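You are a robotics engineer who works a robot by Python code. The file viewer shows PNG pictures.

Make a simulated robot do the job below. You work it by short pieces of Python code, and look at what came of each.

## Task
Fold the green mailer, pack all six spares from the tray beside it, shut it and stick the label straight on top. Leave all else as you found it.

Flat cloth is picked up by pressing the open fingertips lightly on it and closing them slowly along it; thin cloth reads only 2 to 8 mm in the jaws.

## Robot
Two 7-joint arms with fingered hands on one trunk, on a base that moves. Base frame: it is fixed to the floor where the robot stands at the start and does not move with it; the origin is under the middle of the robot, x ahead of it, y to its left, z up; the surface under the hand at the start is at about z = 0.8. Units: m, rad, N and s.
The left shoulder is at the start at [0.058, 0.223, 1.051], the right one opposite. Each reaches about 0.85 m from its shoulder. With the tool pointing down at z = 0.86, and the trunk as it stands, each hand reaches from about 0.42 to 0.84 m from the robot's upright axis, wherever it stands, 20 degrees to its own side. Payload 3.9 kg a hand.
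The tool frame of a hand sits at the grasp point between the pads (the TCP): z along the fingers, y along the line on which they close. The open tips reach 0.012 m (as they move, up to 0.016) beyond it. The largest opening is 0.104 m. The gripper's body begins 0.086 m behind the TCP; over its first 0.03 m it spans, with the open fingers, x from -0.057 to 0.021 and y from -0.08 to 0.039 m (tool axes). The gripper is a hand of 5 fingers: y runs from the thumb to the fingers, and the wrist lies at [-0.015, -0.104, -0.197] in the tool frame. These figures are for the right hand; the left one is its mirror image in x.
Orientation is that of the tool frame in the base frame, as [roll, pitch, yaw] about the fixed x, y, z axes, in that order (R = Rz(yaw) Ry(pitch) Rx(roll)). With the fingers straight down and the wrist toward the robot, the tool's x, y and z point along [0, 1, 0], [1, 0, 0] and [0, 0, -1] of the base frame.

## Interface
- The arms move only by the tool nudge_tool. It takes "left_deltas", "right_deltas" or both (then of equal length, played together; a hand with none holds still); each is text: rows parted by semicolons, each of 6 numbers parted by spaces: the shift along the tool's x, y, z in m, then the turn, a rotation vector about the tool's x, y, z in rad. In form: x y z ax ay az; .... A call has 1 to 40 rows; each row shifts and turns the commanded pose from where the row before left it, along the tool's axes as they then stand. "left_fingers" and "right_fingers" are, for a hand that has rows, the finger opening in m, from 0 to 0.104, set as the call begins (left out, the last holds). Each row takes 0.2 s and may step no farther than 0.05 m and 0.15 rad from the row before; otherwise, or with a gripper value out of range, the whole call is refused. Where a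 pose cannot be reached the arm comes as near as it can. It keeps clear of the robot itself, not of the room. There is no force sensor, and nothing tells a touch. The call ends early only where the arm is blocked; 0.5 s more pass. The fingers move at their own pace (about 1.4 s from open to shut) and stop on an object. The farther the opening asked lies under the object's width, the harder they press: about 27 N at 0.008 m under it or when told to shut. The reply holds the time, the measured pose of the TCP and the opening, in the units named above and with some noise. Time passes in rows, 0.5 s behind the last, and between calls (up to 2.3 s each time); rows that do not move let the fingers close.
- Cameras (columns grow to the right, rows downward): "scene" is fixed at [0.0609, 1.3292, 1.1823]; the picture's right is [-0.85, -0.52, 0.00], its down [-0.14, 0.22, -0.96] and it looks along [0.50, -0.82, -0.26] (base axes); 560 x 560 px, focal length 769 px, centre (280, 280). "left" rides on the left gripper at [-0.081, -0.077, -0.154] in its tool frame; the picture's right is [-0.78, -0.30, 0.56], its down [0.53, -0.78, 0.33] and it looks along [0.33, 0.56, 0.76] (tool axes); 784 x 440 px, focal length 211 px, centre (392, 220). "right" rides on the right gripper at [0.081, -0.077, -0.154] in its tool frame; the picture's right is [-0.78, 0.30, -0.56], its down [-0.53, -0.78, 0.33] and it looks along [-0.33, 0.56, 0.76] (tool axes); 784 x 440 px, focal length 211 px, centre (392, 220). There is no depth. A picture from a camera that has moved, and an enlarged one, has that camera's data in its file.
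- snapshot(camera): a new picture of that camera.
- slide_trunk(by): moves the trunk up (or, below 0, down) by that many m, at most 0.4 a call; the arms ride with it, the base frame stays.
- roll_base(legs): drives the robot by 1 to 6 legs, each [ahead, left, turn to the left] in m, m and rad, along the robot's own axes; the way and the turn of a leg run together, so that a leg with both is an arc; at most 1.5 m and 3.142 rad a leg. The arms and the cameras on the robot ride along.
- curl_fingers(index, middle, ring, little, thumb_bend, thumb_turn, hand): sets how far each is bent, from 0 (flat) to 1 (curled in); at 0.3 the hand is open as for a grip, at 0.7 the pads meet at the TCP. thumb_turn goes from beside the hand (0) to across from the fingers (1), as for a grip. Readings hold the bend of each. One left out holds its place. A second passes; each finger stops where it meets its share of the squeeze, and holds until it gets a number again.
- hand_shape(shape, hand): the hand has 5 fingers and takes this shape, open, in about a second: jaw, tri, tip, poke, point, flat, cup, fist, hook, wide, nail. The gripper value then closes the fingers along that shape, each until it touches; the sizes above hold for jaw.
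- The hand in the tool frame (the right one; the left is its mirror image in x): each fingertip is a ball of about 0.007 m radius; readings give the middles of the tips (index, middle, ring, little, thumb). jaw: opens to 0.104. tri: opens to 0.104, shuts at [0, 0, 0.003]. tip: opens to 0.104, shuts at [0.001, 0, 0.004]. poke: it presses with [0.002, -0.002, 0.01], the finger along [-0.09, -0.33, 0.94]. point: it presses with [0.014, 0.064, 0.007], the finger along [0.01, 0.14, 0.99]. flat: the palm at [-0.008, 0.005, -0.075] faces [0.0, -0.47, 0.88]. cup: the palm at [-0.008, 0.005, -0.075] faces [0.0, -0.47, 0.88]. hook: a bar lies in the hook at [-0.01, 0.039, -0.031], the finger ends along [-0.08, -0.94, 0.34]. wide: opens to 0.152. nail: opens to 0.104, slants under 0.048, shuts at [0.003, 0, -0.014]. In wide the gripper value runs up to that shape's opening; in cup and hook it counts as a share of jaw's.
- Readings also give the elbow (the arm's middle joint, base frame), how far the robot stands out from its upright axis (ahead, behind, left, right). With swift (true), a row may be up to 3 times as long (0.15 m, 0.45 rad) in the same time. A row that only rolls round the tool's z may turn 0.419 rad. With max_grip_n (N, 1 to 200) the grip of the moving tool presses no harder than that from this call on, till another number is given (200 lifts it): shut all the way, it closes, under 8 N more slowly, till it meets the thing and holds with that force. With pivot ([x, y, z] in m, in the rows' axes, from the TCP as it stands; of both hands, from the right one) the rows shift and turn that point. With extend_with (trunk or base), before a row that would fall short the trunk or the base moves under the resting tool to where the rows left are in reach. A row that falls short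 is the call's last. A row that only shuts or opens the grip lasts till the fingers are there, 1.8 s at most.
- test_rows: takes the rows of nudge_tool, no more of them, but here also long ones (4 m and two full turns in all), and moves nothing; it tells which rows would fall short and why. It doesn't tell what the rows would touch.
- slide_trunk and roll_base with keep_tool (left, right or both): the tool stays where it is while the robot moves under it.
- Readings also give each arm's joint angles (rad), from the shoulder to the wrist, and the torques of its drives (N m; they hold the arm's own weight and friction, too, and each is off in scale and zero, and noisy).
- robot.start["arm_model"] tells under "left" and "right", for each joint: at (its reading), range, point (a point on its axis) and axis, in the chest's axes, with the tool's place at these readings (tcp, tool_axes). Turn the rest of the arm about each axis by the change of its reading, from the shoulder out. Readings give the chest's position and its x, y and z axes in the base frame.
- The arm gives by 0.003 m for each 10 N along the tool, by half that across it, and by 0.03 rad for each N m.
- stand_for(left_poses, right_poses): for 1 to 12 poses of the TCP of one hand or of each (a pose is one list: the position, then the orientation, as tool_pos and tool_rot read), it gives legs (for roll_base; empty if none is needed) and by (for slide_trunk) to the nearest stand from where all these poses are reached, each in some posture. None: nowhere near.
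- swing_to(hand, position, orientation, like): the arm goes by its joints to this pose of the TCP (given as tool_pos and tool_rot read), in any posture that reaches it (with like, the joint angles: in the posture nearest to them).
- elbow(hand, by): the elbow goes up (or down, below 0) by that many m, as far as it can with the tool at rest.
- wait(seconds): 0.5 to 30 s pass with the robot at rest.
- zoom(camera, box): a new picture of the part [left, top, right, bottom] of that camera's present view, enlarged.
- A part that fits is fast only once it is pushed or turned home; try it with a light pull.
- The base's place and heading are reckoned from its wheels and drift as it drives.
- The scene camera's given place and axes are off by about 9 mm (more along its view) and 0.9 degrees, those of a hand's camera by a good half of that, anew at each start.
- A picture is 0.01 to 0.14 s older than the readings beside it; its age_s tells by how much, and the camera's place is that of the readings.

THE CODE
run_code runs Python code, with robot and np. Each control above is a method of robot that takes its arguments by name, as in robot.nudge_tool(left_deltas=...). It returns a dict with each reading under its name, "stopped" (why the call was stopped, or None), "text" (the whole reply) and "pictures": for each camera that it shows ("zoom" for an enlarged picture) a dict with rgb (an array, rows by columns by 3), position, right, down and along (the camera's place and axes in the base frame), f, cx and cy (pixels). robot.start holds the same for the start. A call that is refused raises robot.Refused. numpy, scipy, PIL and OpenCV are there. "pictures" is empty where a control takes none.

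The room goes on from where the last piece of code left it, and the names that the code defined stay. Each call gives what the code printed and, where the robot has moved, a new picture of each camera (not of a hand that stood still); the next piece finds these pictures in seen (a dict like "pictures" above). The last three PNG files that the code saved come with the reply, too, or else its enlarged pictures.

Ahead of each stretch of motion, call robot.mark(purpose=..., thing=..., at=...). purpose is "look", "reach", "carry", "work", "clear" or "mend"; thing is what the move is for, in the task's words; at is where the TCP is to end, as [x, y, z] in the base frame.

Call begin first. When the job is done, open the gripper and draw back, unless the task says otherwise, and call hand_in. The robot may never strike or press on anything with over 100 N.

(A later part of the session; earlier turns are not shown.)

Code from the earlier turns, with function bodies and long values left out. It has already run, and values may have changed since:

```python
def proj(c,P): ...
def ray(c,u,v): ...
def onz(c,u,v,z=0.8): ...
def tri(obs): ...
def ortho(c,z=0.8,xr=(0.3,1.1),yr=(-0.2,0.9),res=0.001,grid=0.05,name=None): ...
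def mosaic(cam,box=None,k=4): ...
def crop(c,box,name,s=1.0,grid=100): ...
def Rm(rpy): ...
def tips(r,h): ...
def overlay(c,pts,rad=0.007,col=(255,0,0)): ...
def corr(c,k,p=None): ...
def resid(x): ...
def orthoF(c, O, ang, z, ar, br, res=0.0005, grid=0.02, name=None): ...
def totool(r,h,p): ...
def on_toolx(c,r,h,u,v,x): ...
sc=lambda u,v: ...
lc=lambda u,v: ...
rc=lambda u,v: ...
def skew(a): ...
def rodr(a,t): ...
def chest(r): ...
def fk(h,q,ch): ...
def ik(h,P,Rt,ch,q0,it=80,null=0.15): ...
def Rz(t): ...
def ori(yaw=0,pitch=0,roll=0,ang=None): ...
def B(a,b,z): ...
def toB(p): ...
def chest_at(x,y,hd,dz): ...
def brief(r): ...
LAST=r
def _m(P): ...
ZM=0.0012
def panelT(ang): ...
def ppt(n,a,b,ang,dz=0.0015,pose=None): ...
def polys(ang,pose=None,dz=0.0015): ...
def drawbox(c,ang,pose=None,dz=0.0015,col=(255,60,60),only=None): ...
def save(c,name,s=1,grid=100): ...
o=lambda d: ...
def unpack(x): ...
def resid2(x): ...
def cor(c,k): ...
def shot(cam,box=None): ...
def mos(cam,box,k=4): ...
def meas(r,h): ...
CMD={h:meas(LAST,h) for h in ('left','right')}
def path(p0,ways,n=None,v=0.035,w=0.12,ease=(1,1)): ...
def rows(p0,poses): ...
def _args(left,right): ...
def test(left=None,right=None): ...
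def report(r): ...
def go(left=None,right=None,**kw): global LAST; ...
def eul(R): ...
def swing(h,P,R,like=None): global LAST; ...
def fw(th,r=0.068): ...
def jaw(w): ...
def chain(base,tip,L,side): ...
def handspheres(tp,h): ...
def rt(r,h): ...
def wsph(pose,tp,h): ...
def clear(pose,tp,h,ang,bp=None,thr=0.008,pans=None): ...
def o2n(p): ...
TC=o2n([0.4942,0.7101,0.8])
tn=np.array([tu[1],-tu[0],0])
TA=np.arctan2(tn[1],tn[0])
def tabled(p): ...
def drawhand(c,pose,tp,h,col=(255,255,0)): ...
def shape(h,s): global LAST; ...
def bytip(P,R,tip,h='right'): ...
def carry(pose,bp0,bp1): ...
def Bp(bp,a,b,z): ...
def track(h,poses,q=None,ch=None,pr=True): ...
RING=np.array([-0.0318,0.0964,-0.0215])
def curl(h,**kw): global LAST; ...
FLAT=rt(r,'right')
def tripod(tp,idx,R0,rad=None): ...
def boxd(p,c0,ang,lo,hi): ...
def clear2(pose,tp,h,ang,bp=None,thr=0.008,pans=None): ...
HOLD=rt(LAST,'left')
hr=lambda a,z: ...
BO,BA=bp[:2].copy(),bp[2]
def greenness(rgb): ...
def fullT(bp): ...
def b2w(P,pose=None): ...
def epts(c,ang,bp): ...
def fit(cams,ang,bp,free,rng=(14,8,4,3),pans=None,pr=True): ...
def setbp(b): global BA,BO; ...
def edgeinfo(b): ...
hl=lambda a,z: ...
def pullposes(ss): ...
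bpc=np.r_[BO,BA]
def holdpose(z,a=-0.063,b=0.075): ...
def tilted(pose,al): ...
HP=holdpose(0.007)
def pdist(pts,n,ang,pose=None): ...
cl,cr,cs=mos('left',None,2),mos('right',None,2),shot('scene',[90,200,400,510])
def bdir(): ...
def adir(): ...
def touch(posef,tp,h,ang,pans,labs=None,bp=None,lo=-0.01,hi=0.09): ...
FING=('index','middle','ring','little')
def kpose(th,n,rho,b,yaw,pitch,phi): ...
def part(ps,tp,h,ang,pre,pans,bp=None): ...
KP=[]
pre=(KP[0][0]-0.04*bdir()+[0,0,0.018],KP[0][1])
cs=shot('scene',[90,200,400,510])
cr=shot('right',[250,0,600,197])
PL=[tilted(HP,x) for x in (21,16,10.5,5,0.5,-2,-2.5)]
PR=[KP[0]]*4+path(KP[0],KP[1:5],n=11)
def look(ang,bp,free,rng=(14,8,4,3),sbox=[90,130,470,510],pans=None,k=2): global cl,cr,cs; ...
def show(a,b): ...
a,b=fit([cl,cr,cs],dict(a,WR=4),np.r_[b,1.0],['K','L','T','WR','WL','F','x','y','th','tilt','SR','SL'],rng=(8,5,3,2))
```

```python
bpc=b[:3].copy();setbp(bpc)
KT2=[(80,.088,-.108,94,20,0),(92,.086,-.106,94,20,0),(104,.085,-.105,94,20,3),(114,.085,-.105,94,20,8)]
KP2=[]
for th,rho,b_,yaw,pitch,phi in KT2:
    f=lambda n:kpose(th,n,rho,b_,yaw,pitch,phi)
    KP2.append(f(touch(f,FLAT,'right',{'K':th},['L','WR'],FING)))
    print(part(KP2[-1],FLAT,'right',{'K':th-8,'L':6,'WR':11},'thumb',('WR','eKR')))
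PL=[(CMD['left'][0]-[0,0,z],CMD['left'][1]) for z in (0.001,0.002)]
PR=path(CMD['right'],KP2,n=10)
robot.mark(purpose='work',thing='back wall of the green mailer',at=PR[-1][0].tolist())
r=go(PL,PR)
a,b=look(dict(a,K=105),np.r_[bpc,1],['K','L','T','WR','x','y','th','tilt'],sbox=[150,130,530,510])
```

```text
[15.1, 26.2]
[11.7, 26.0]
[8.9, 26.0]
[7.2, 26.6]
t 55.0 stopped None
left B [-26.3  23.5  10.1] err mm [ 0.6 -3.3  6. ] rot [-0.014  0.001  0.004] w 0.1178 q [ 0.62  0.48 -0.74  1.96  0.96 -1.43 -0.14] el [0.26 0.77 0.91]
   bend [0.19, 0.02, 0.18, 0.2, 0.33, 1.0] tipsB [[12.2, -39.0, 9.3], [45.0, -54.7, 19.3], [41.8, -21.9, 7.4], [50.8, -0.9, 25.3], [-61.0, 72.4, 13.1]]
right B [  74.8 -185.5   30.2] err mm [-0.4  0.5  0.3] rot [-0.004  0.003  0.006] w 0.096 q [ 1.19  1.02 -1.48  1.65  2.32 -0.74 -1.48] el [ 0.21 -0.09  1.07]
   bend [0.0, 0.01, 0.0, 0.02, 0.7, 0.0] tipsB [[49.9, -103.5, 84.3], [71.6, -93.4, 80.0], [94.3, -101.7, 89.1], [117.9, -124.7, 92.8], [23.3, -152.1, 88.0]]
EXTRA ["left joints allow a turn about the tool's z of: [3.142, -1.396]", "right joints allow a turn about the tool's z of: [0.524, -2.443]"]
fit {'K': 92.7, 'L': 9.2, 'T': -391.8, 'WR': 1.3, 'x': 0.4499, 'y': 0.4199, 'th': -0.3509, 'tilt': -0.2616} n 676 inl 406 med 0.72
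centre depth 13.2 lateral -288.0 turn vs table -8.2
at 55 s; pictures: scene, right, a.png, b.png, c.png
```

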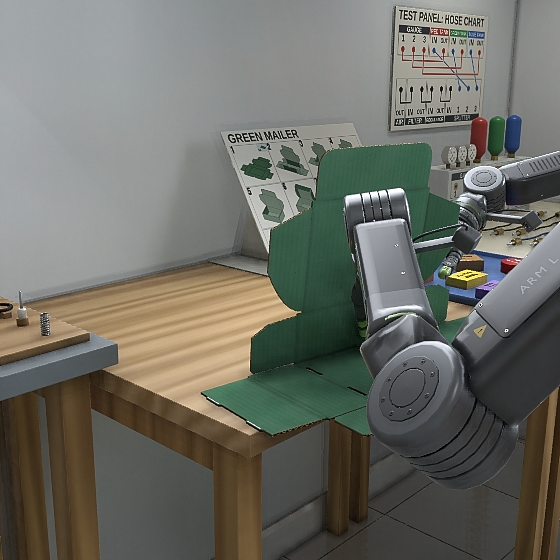

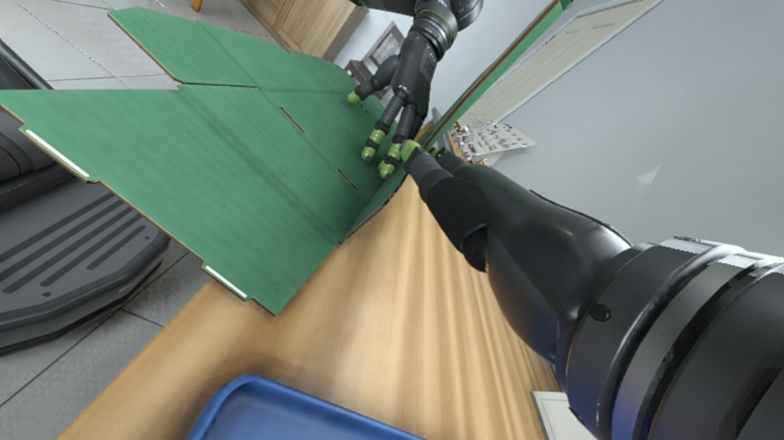

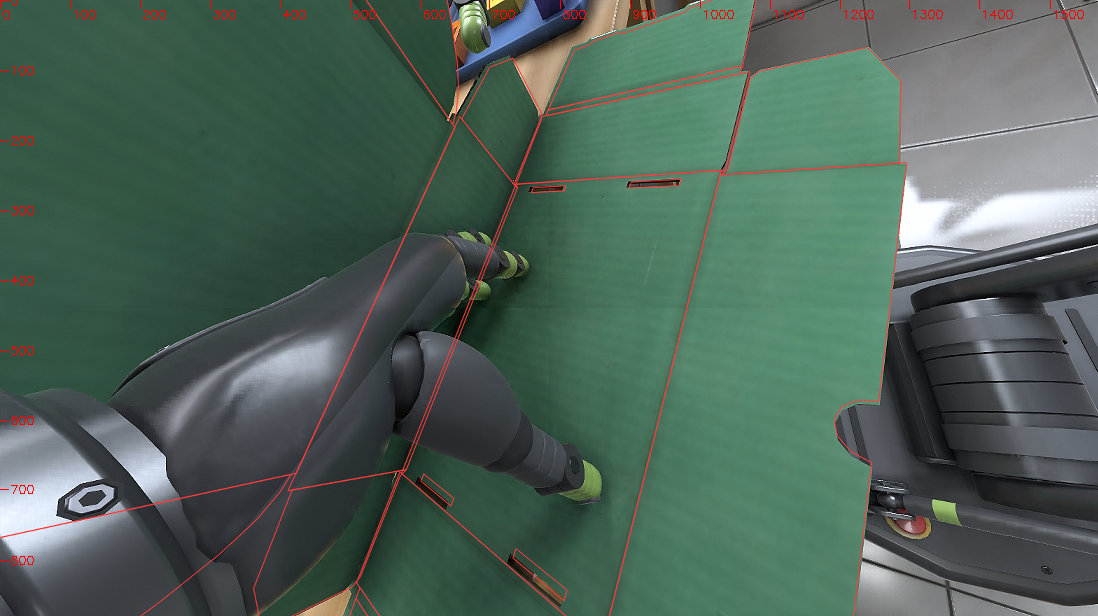

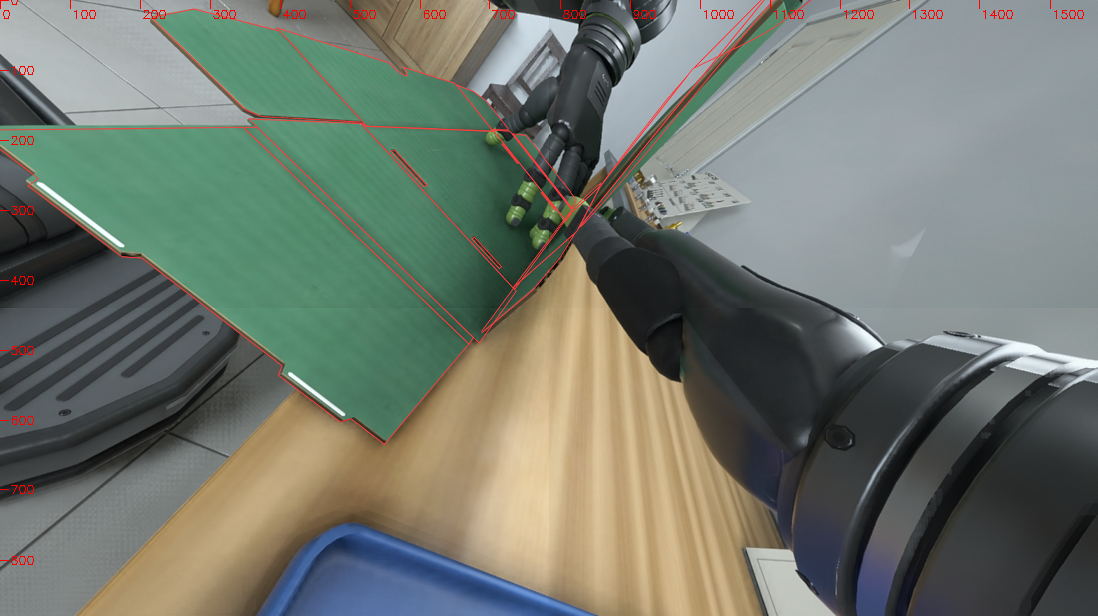

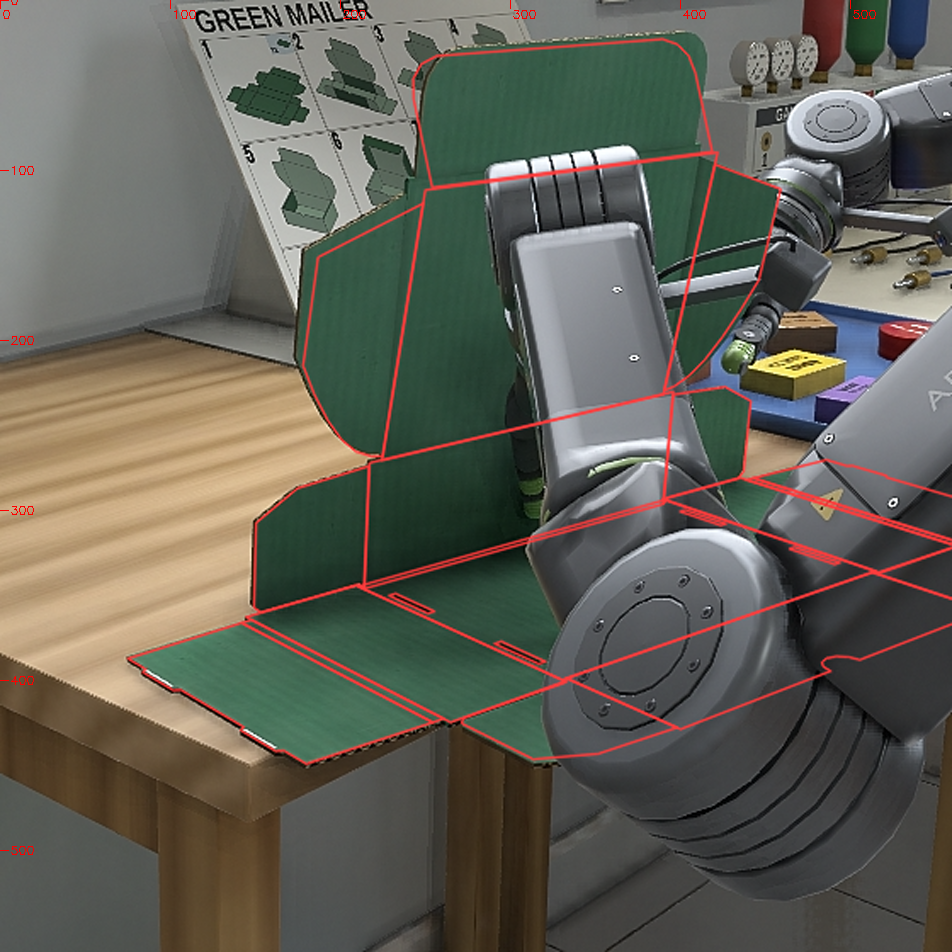

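```python
a0=dict(a,T=0,K=93,L=4,WR=5)
a,b=fit([cl,cr,cs],a0,np.r_[b[:3],0],['K','L','T','WR','x','y','th','tilt','F'],rng=(8,5,3,2));edgeinfo(b)
for c in (cl,cr,cs): fit([c],a,b,['K','L','x','y','th','tilt'],rng=(5,3,2))
show(a,b);setbp(b);bpc=b[:3].copy()
for h in ('left','right'): print(h,(toB(tips(LAST,h))*1000).round().tolist(),clear(meas(LAST,h),rt(LAST,h),h,a,b,thr=0.012))
print('table edge a at b=-118,0,118:',[round(float(((TC-B(0,bb,0))@tn)/(adir()@tn))*1000) for bb in (-.118,0,.118)])
```

```text
fit {'K': 92.9, 'L': 4.0, 'T': -0.5, 'WR': 10.3, 'x': 0.4498, 'y': 0.42, 'th': -0.3508, 'tilt': -0.2368, 'F': 0.3} n 741 inl 521 med 0.5
centre depth 13.1 lateral -287.9 turn vs table -8.2
fit {'K': 87.9, 'L': 12.0, 'x': 0.449, 'y': 0.4192, 'th': -0.345, 'tilt': -0.1204} n 183 inl 134 med 0.44
fit {'K': 92.2, 'L': 4.6, 'x': 0.4491, 'y': 0.4214, 'th': -0.3478, 'tilt': 0.0476} n 275 inl 230 med 0.32
fit {'K': 92.9, 'L': 4.1, 'x': 0.4504, 'y': 0.4196, 'th': -0.3488, 'tilt': -0.0939} n 324 inl 218 med 0.46
left [[32.0, -40.0, 9.0], [66.0, -52.0, 19.0], [59.0, -19.0, 7.0], [65.0, 2.0, 25.0], [-55.0, 61.0, 13.0]] ['base:ring3+ -2.8', 'K:middle3+ -0.0', 'L:little1+ 12.0', 'table:ring3 -0.4']
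right [[77.0, -99.0, 84.0], [97.0, -87.0, 80.0], [121.0, -92.0, 89.0], [147.0, -112.0, 93.0], [57.0, -151.0, 88.0]] ['K:index3- 5.2', 'L:index3- -3.5', 'eKR:index3- 11.4', 'WR:index3- -1.7']
table edge a at b=-118,0,118: [4, -13, -30]
at 55 s; pictures: a.png, b.png, c.png
```

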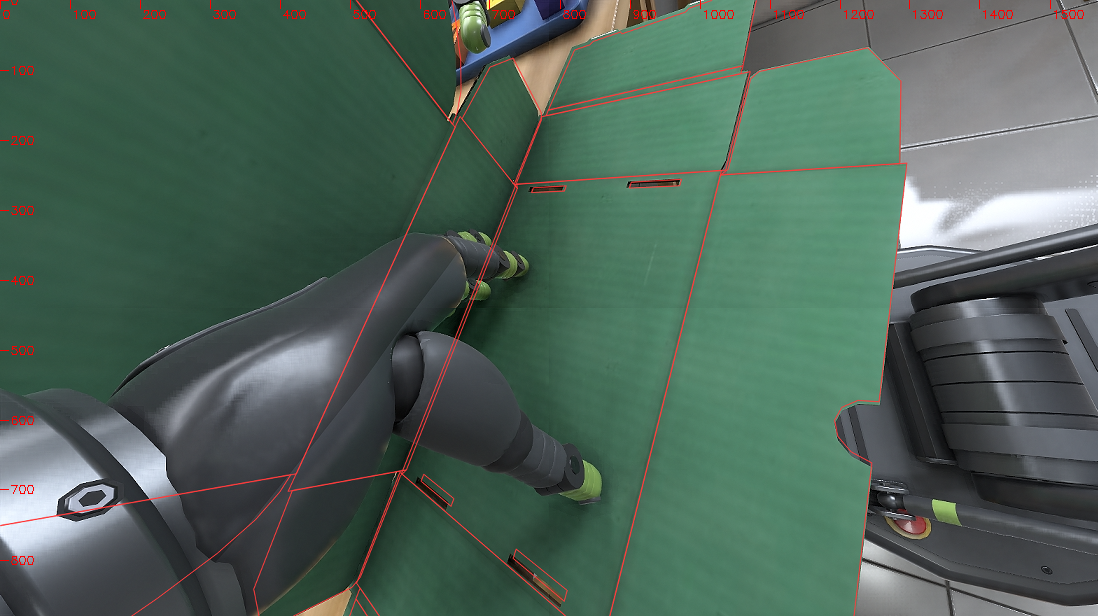

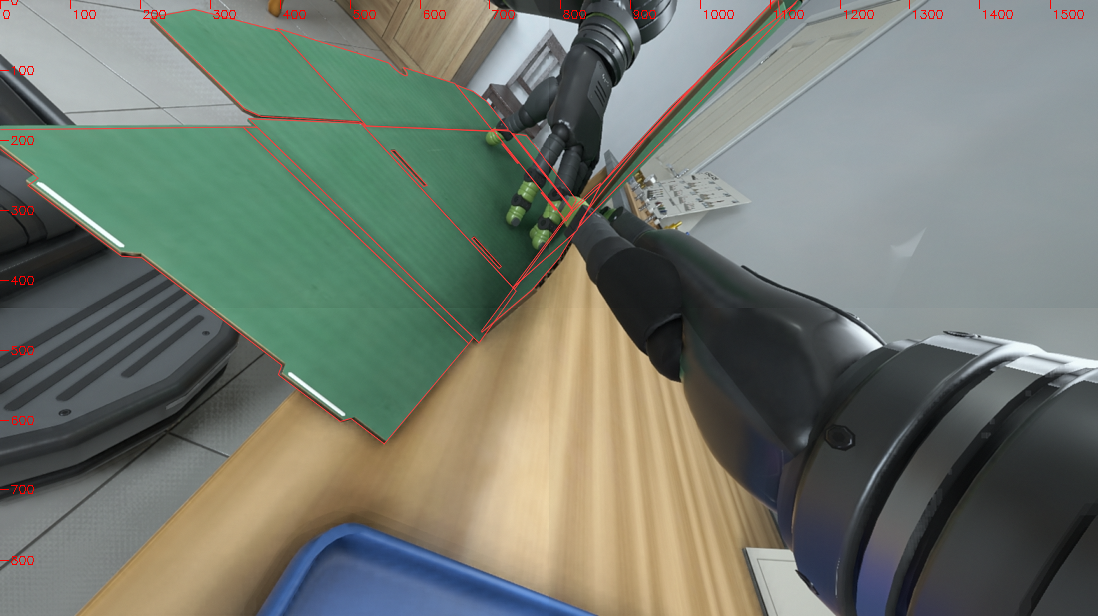

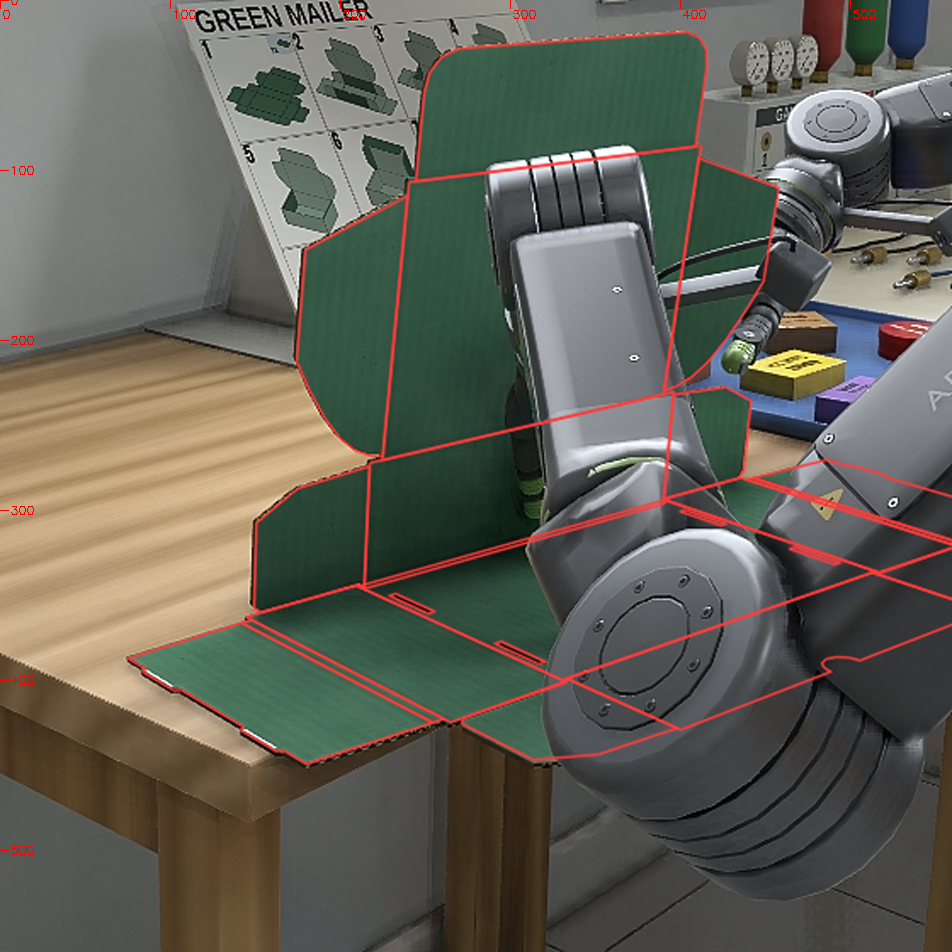

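```python
Rn=CMD['right'][1]
def karc(th,rho=0.085,n=0.010,b_=-0.099,R=None):
    t=np.radians(th);return bytip(B(0.0763+rho*np.cos(t)+n*np.sin(t),b_,ZM+rho*np.sin(t)-n*np.cos(t)),Rn if R is None else R,FLAT[0])
PR=path(CMD['right'],[karc(85,b_=-0.102),karc(72,0.087,0.013,-0.106),karc(64,0.088,0.015,-0.108)],n=6)
for th in (85,75,68): print(clear(PR[-1],FLAT,'right',dict(a,K=th,L=0),b,thr=0.015))
robot.mark(purpose='mend',thing='back wall of the green mailer',at=PR[-1][0].tolist())
r=go(right=PR)
a,b=look(dict(a,K=74,L=1),b,['K','L','WR','x','y','th'],sbox=[130,130,510,510],rng=(25,14,8,4,2))
print(clear(meas(LAST,'right'),FLAT,'right',a,b,thr=0.03))
```

```text
[]
['eKR:thumb3- 11.0']
['L:index3- 11.4', 'eKR:thumb3+ 9.5', 'WR:index3- 11.4']
t 56.8 stopped None
left B [-15.3  17.6   8.5] err mm [ 0.3 -2.4  4.4] rot [-0.009  0.002  0.003] w 0.119 q [ 0.62  0.48 -0.74  1.95  0.96 -1.42 -0.15] el [0.26 0.76 0.91]
   bend [0.19, 0.02, 0.18, 0.2, 0.33, 0.99] tipsB [[30.2, -41.7, 8.0], [64.1, -52.3, 16.6], [61.6, -14.9, 7.8], [64.4, 3.2, 23.4], [-55.4, 60.9, 11.1]]
right B [ 162.6 -184.4   20.5] err mm [-1.1  0.7 -0.6] rot [ 0.002  0.001 -0.003] w 0.096 q [ 1.18  0.92 -1.44  1.39  2.38 -0.87 -1.6 ] el [ 0.23 -0.07  1.06]
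   bend [0.01, 0.01, 0.0, 0.03, 0.7, 0.0] tipsB [[127.7, -108.8, 72.4], [146.7, -93.3, 69.7], [170.2, -98.4, 79.0], [196.8, -118.0, 82.9], [106.8, -157.9, 77.8]]
EXTRA ["right joints allow a turn about the tool's z of: [0.698, -2.094]"]
fit {'K': 57.9, 'L': 0.7, 'WR': 23.1, 'x': 0.4481, 'y': 0.4206, 'th': -0.3726} n 774 inl 497 med 0.65
centre depth 11.4 lateral -287.6 turn vs table -9.5
['K:index3- 12.6', 'L:index3- -1.3', 'eKR:thumb3+ 11.9', 'WR:index3- -1.4']
at 57 s; pictures: scene, right, a.png, b.png, c.png
```

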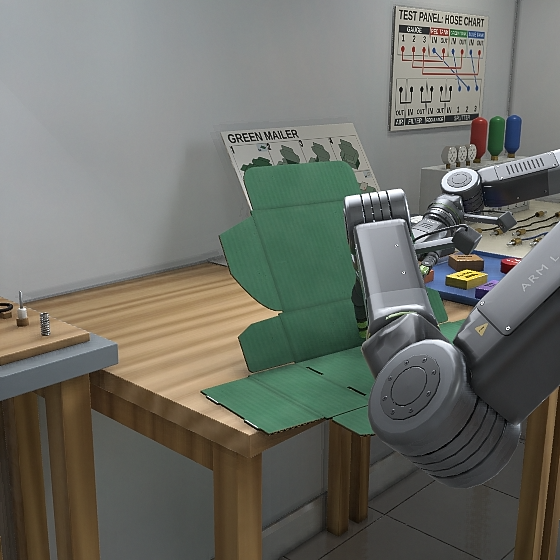

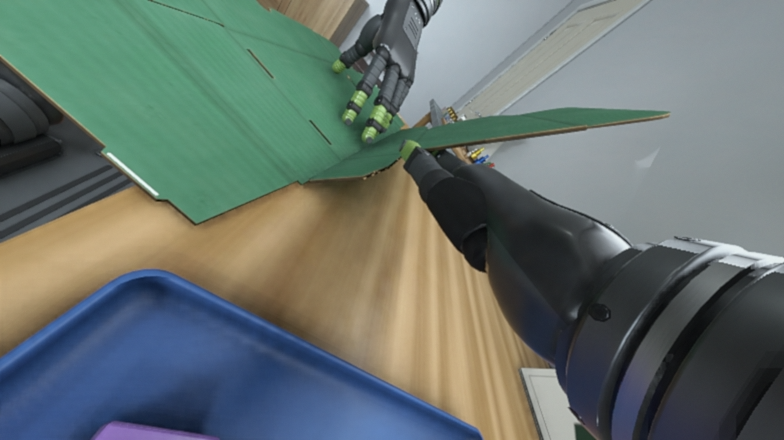

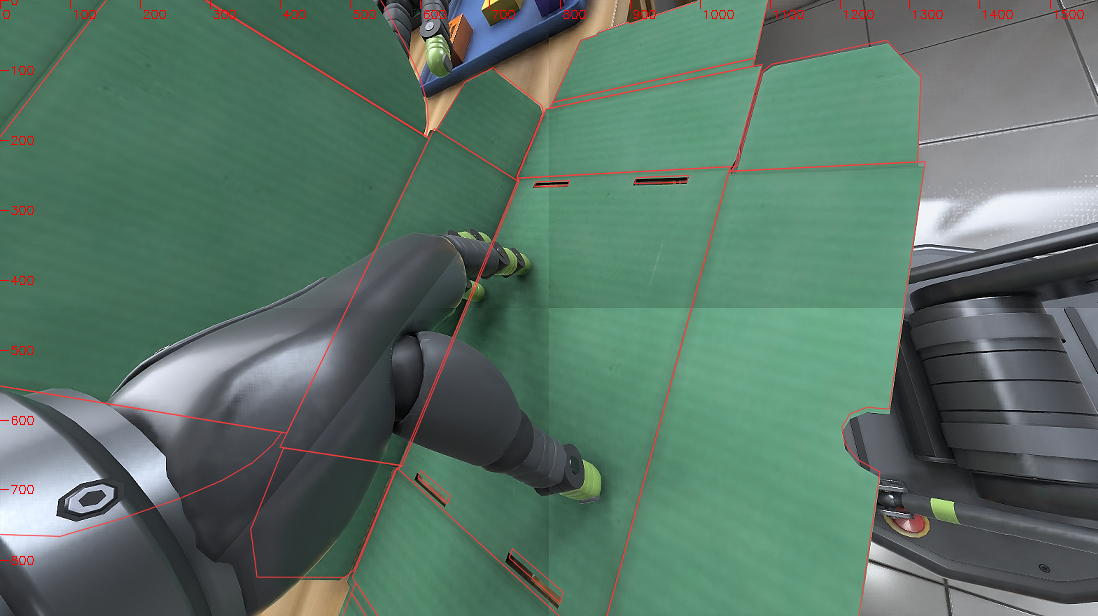

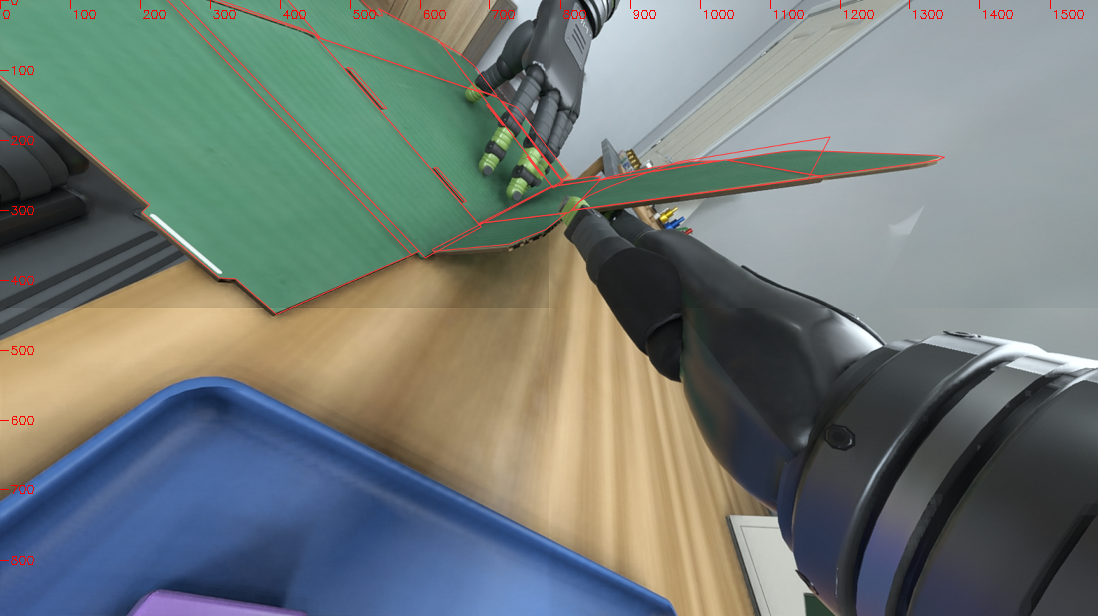

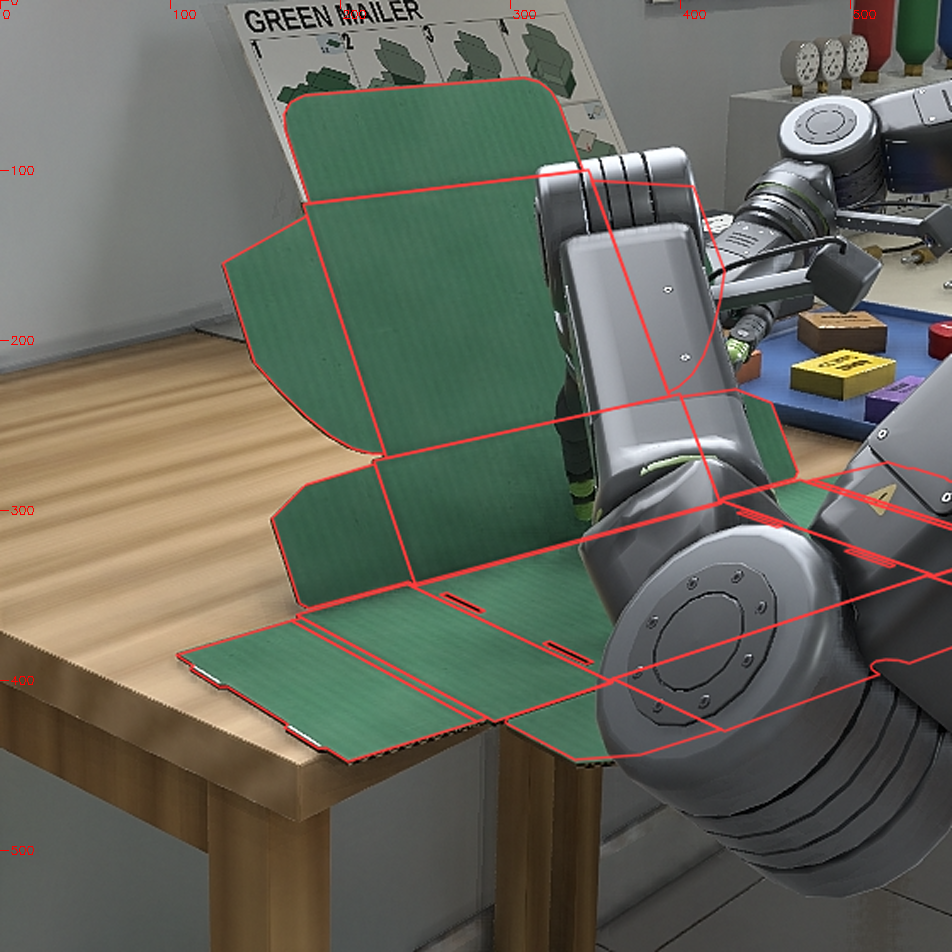

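```python
setbp(b);bpc=b[:3].copy()
a,b=fit([cr,cs],dict(a,WR=3),b,['K','L','WR'],rng=(4,3,2))
Rn=ori(96,18,0)
PR=path(CMD['right'],[karc(52,0.092,0.018,-0.114),karc(44,0.095,0.022,-0.118)],n=5)
for th in (50,45,40): print(clear2(PR[-1],FLAT,'right',dict(a,K=th,L=0),b,thr=0.02))
t=robot.test_rows(**_args(None,PR));print(t['text'][:30])
r=go(right=PR)
a,b=look(dict(a,K=50,L=0),b,['K','L','WR','x','y','th'],sbox=[130,130,510,510],rng=(20,10,6,3,2))
print(clear(meas(LAST,'right'),FLAT,'right',a,b,thr=0.03))
```

```text
fit {'K': 57.9, 'L': 0.7, 'WR': 8.7} n 555 inl 340 med 0.71
['eKR:thumb3- 11.6', 'WR:thumb3- 19.4']
['L:index3- 16.4', 'eKR:thumb3+ 11.2', 'WR:index1- 11.3']
['L:index3- 9.4', 'eKR:thumb3+ 12.0', 'WR:index1- 1.7']
every row is in reach
right fi
t 58.5 stopped None
left B [-10.4  17.8  10.9] err mm [ 3.8 -2.   6.8] rot [-0.013  0.004 -0.006] w 0.1169 q [ 0.62  0.48 -0.74  1.95  0.95 -1.42 -0.14] el [0.26 0.77 0.91]
   bend [0.2, 0.02, 0.19, 0.2, 0.33, 0.99] tipsB [[32.0, -40.9, 10.1], [71.0, -49.8, 19.5], [61.3, -16.6, 9.1], [69.6, 5.7, 26.2], [-51.9, 59.8, 13.3]]
right B [ 180.8 -201.4   -1.3] err mm [ 0.2 -1.2  0. ] rot [ 0.002  0.    -0.   ] w 0.096 q [ 1.19  0.9  -1.49  1.3   2.42 -0.88 -1.51] el [ 0.24 -0.07  1.06]
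   bend [0.0, 0.01, 0.0, 0.02, 0.7, 0.0] tipsB [[159.9, -118.8, 51.3], [181.1, -108.1, 44.5], [204.4, -114.4, 51.2], [229.3, -136.4, 52.6], [136.0, -167.2, 61.3]]
EXTRA ["right joints allow a turn about the tool's z of: [0.698, -1.92]"]
fit {'K': 37.8, 'L': 21.2, 'WR': -13.0, 'x': 0.4436, 'y': 0.4211, 'th': -0.3802} n 561 inl 338 med 0.68
centre depth 6.8 lateral -288.0 turn vs table -9.9
['K:index3- 25.4', 'L:index3- 17.2', 'eKR:thumb3+ 15.7', 'WR:index1- -0.9']
at 58 s; pictures: scene, right, a.png, b.png, c.png
```

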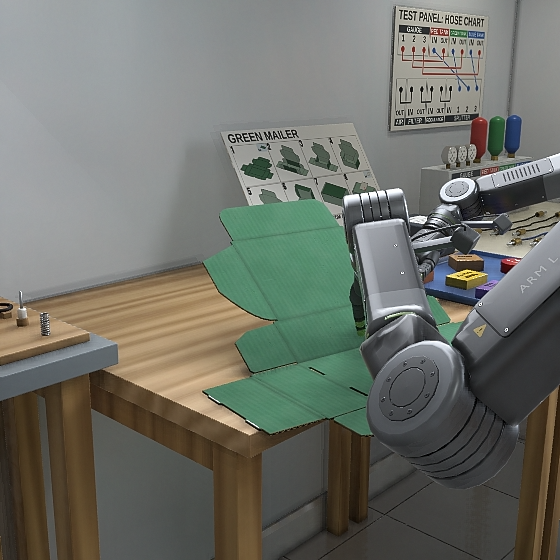

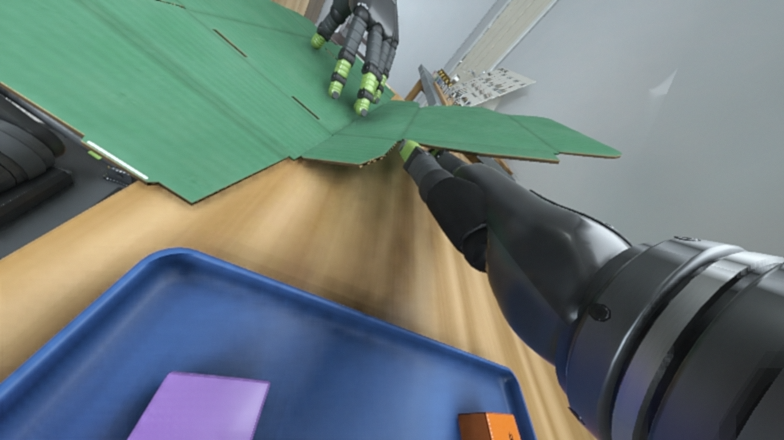

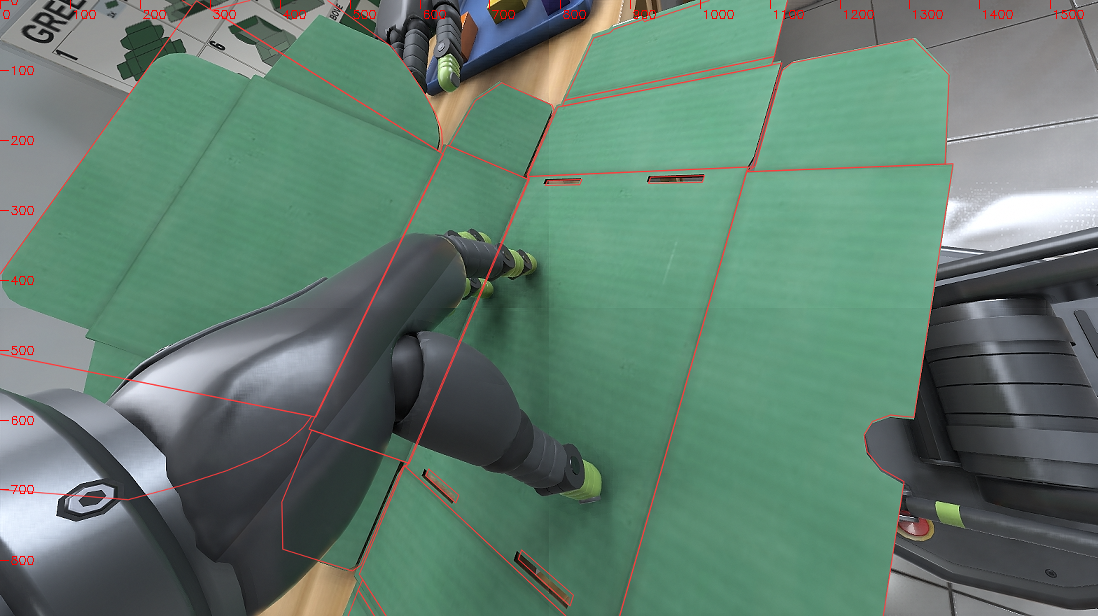

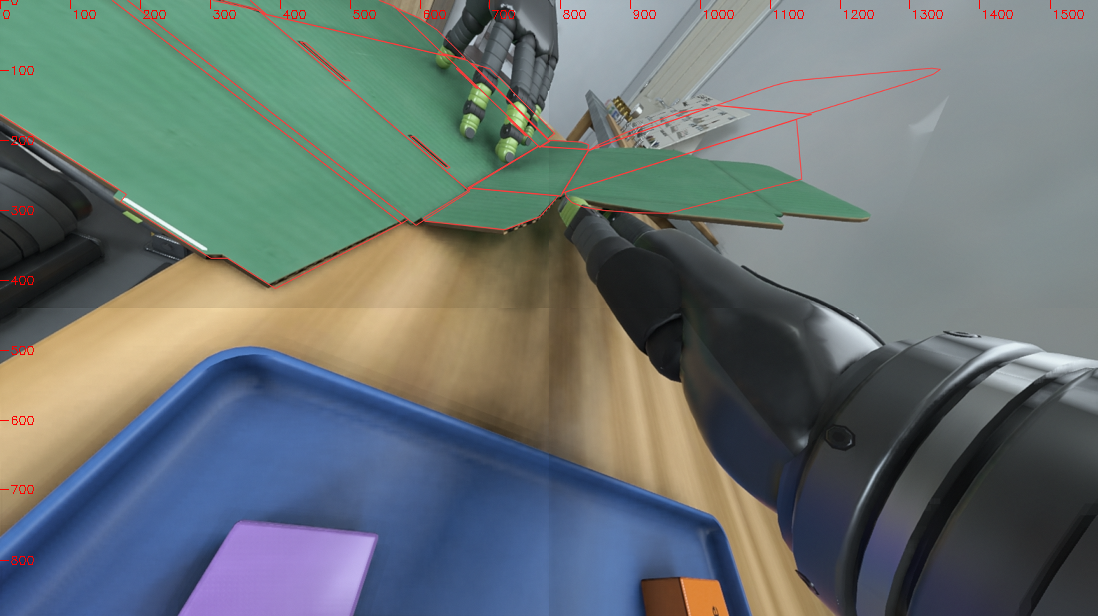

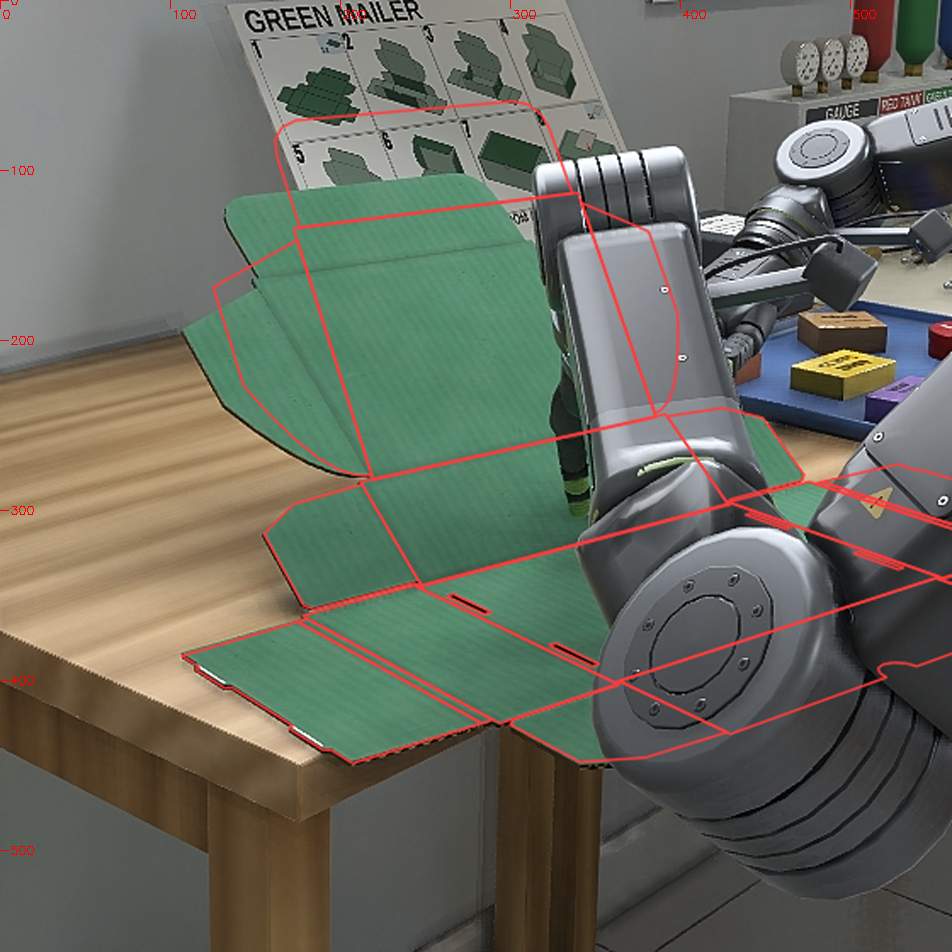

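```python
a,b=fit([cl,cr,cs],dict(a,K=38,L=0,WR=5),np.r_[b[:3],0],['K','L','T','WR','WL','x','y','th','tilt'],rng=(8,5,3,2));edgeinfo(b)
for c in (cl,cr,cs): fit([c],a,b,['K','L','WR'],rng=(5,3,2))
show(a,b);setbp(b);bpc=b[:3].copy()
for h in ('left','right'): print(h,(toB(tips(LAST,h))*1000).round().tolist(),clear(meas(LAST,h),rt(LAST,h),h,a,b,thr=0.012))
c=shot('right',[370,100,510,179]);save(c,'a.png',1.4)
print(LAST['left_joint torques'],LAST['right_joint torques'])
```

```text
fit {'K': 37.5, 'L': -0.3, 'T': -0.0, 'WR': 10.3, 'WL': -0.1, 'x': 0.4436, 'y': 0.4211, 'th': -0.3803, 'tilt': -0.1124} n 787 inl 534 med 0.52
centre depth 6.8 lateral -288.0 turn vs table -9.9
fit {'K': 39.8, 'L': -2.7, 'WR': 9.1} n 259 inl 171 med 0.55
fit {'K': 37.5, 'L': -0.4, 'WR': 10.1} n 308 inl 203 med 0.47
fit {'K': 37.1, 'L': 0.5, 'WR': 10.3} n 269 inl 212 med 0.46
left [[37.0, -40.0, 10.0], [76.0, -48.0, 19.0], [66.0, -15.0, 9.0], [74.0, 7.0, 26.0], [-48.0, 61.0, 13.0]] ['base:ring3+ -1.3', 'K:ring3+ 4.0', 'table:ring3 1.3']
right [[165.0, -116.0, 51.0], [186.0, -106.0, 45.0], [210.0, -112.0, 51.0], [235.0, -134.0, 53.0], [142.0, -165.0, 61.0]] ['L:index3- 7.8', 'WR:index1- 3.6']
[8.3, 1.59, 1.93, 4.04, 0.39, -0.19, 0.01] [16.33, 3.28, 7.94, 1.86, 0.76, 0.17, 0.02]
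at 58 s; pictures: b.png, c.png, a.png
```

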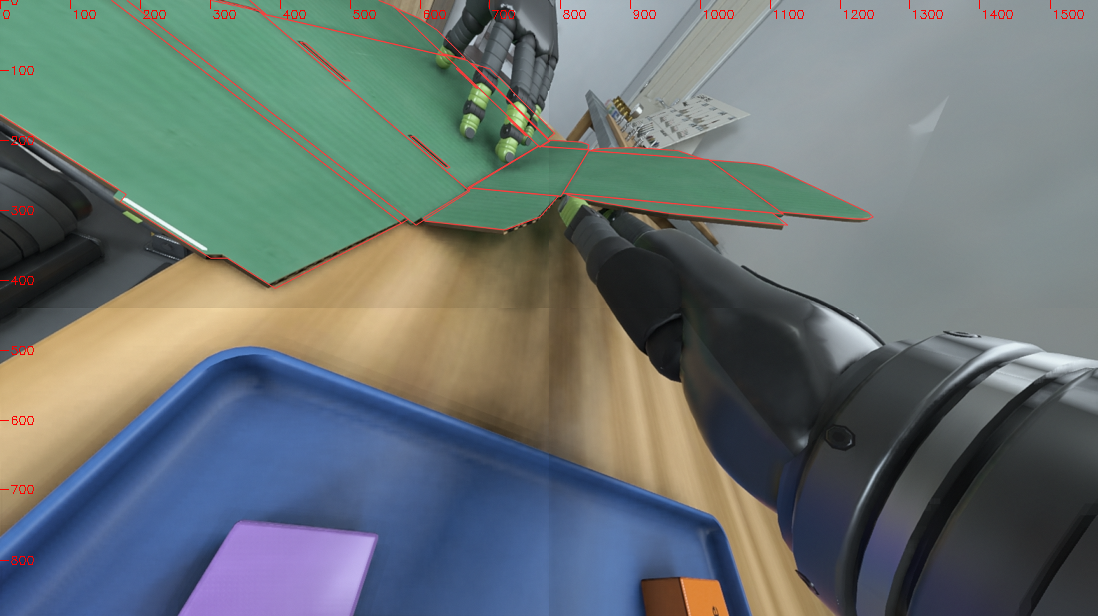

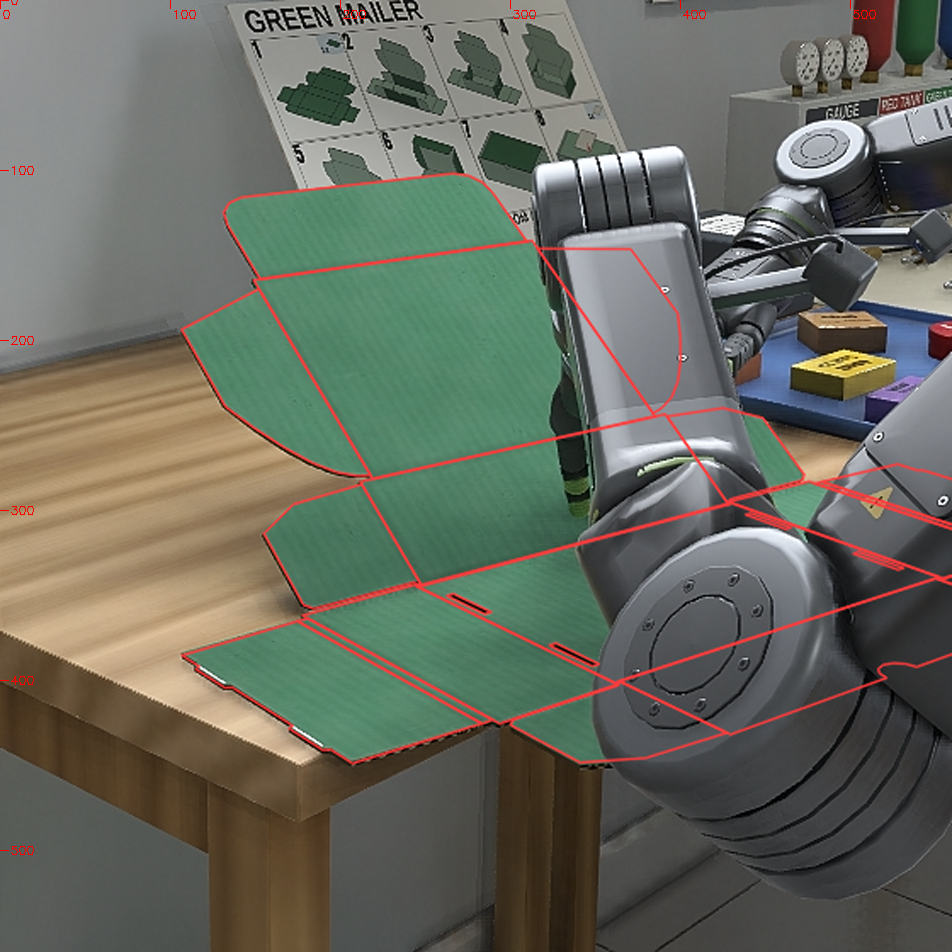

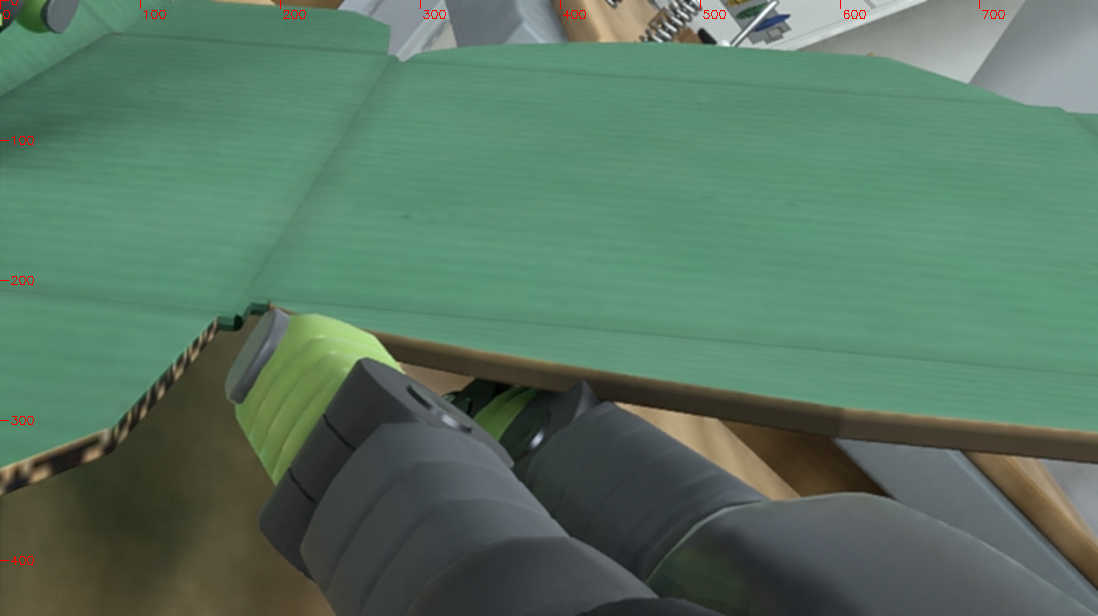

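```python
LOG=[]
_go=go
def go(left=None,right=None,**kw):
    r=_go(left,right,**kw);LOG.append({k:v for k,v in r.items() if k not in('pictures','text')});return r
def wrench(r1,r0,h,pt=None):
    """force on the hand from the change of drive torques (same posture)"""
    p,R,pts,axs=fk(h,r1[h+'_joint angles'],chest(r1));pt=p if pt is None else pt
    J=np.cross(axs,pt-pts);d=np.array(r1[h+'_joint torques'])-np.array(r0[h+'_joint torques'])
    sg=TSG;W=np.array([1,1,1,1,4,4,4.])
    F=np.linalg.lstsq(J*W[:,None],-sg*d*W,rcond=None)[0];return F@Rz(BA)
TSG=1
ANG=dict(K=37.5,WR=10.3)
bpt=np.r_[np.array(bpc[:2])+0.04*tn[:2],TA-np.radians(3)]
p0=CMD['right']
w1=(p0[0]-0.075*bdir()+[0,0,0.012],p0[1])
w2=bytip(B(0.06,-0.2,0.075),ori(80,10),RING)
w3=bytip(Bp(bpt,-0.09,-0.13,0.055),ori(68,12,0,TA),RING)
w4=bytip(Bp(bpt,-0.172,-0.065,0.012),ori(62,18,0,TA),RING)
PR=path(p0,[w1,w2,w3,w4],v=0.038)
l0=CMD['left'];l1=(l0[0]+[0,0,0.0055],l0[1]);l2=(l1[0]+0.05*tn,l0[1])
PL=[l0]*3+[(l0[0]+[0,0,0.003],l0[1]),l1]+path(l1,[l2],n=8)
print(len(PR),len(PL));track('right',PR)
for i,p in enumerate(PR):
    s=np.clip((i-5)/7,0,1);x=clear2(p,FLAT,'right',ANG,bpc+(bpt-bpc)*s,thr=0.01)
    if x: print(i,x)
t=robot.test_rows(**_args(PL,PR+[(w4[0]-[0,0,0.035],w4[1])]));print(t['text'][:400])
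```

```text
15 13
right ik err 0.0325 margin 0.01 q [-0.05  0.94 -1.13  2.48 -0.23 -0.69  0.6 ] elbow [ 0.03 -0.07  0.94] wrist [0.13 0.22 0.92]
0 ['WR:index2- 7.7']
right hand would fall short: row 12, 13 (row 12: joint 4 at its end (1 is at the shoulder); short by 0.038 m and 0.052 rad; another posture of the arm reaches the last pose; with extend_with the robot looks for a place from which the rows are in reach)
left fingertips at the last pose, as now bent (base frame): [[0.509, 0.362, 0.81], [0.543, 0.34, 0.82], [0.545, 0.374, 0.809], [0.562, 0.391, 0.827
at 58 s; pictures: scene
```

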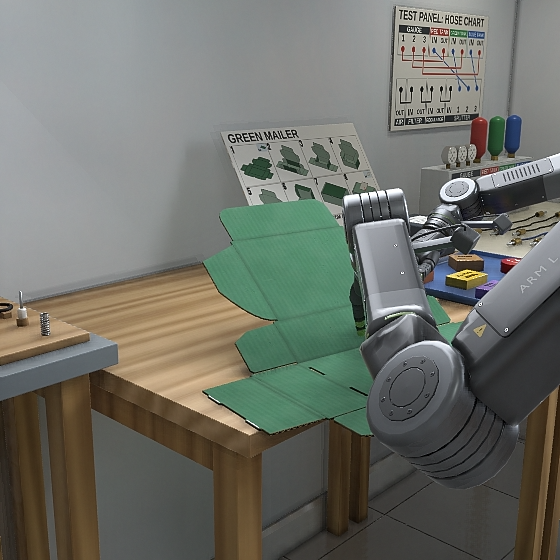

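```python
bpt=np.r_[np.array(bpc[:2])+0.043*tn[:2],TA-np.radians(3)]
l2=(l1[0]+0.053*tn,l0[1]);PL=[l0]*3+[(l0[0]+[0,0,0.003],l0[1]),l1]+path(l1,[l2],n=8)
w3=bytip(Bp(bpt,-0.09,-0.12,0.05),ori(76,20,0,TA),RING)
w4=bytip(Bp(bpt,-0.172,-0.06,0.012),ori(66,31,0,TA),RING)
PR=path(p0,[w1,w2,w3,w4],v=0.038);track('right',PR)
for i,p in enumerate(PR):
    s=np.clip((i-5)/7,0,1);x=clear2(p,FLAT,'right',ANG,bpc+(bpt-bpc)*s,thr=0.01)
    if x: print(i,x)
t=robot.test_rows(**_args(PL,PR+[(w4[0]-[0,0,0.035],w4[1])]));print(t['text'][:300])
if 'every row is in reach' in t['text']:
    robot.mark(purpose='mend',thing='green mailer',at=PL[-1][0].tolist())
    r=go(PL,PR)
    a,b=look(dict(ANG,L=0),bpt,['K','x','y','th'],sbox=[110,130,490,510],rng=(20,10,6,3,2))
```

```text
right ik err 0.0000 margin 0.16 q [-0.35  0.84 -0.78  2.28  0.13 -0.21  0.09] elbow [-0.03 -0.04  0.93] wrist [0.14 0.2  0.86]
0 ['WR:index2- 7.7']
13 ['F:little3+ 4.5']
14 ['F:little3+ 7.0']
every row is in reach
left fingertips at the last pose, as now bent (base frame): [[0.512, 0.361, 0.81], [0.546, 0.34, 0.82], [0.548, 0.373, 0.809], [0.565, 0.391, 0.827], [0.471, 0.486, 0.815]]
right fingertips at the last pose, as now bent (base frame): [[0.267, 0.422, 0.78], [0.291, 0.418, 0.775]
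t 63.0 stopped None
left B [43.3 29.4 12.6] err mm [ 1.1 -0.6  3. ] rot [-0.     0.001 -0.001] w 0.1165 q [ 0.74  0.41 -0.74  1.74  0.99 -1.42 -0.23] el [0.3  0.74 0.92]
   bend [0.2, 0.02, 0.19, 0.2, 0.33, 0.99] tipsB [[88.4, -26.2, 9.4], [124.9, -38.0, 19.8], [117.0, -3.1, 10.3], [123.4, 17.4, 26.9], [1.3, 71.6, 16.5]]
right B [-169.  -133.6  -55.3] err mm [0.4 1.  0.8] rot [ 0.002 -0.003  0.003] w 0.096 q [-0.28  0.89 -0.87  2.29 -0.19 -0.21  0.44] el [-0.02 -0.06  0.94]
   bend [0.0, 0.01, 0.0, 0.02, 0.7, 0.0] tipsB [[-161.9, -63.7, 15.6], [-139.2, -57.4, 10.8], [-120.1, -73.7, 14.7], [-104.0, -101.8, 10.7], [-202.9, -100.5, 14.4]]
EXTRA ["left joints allow a turn about the tool's z of: [2.793, -1.571]", "right joints allow a turn about the tool's z of: [0.698, -1.571]"]
fit {'K': 36.4, 'x': 0.485, 'y': 0.4021, 'th': -0.2058} n 383 inl 288 med 0.43
centre depth 51.3 lateral -298.2 turn vs table 0.1
at 63 s; pictures: scene, right, left, a.png, b.png, c.png
```

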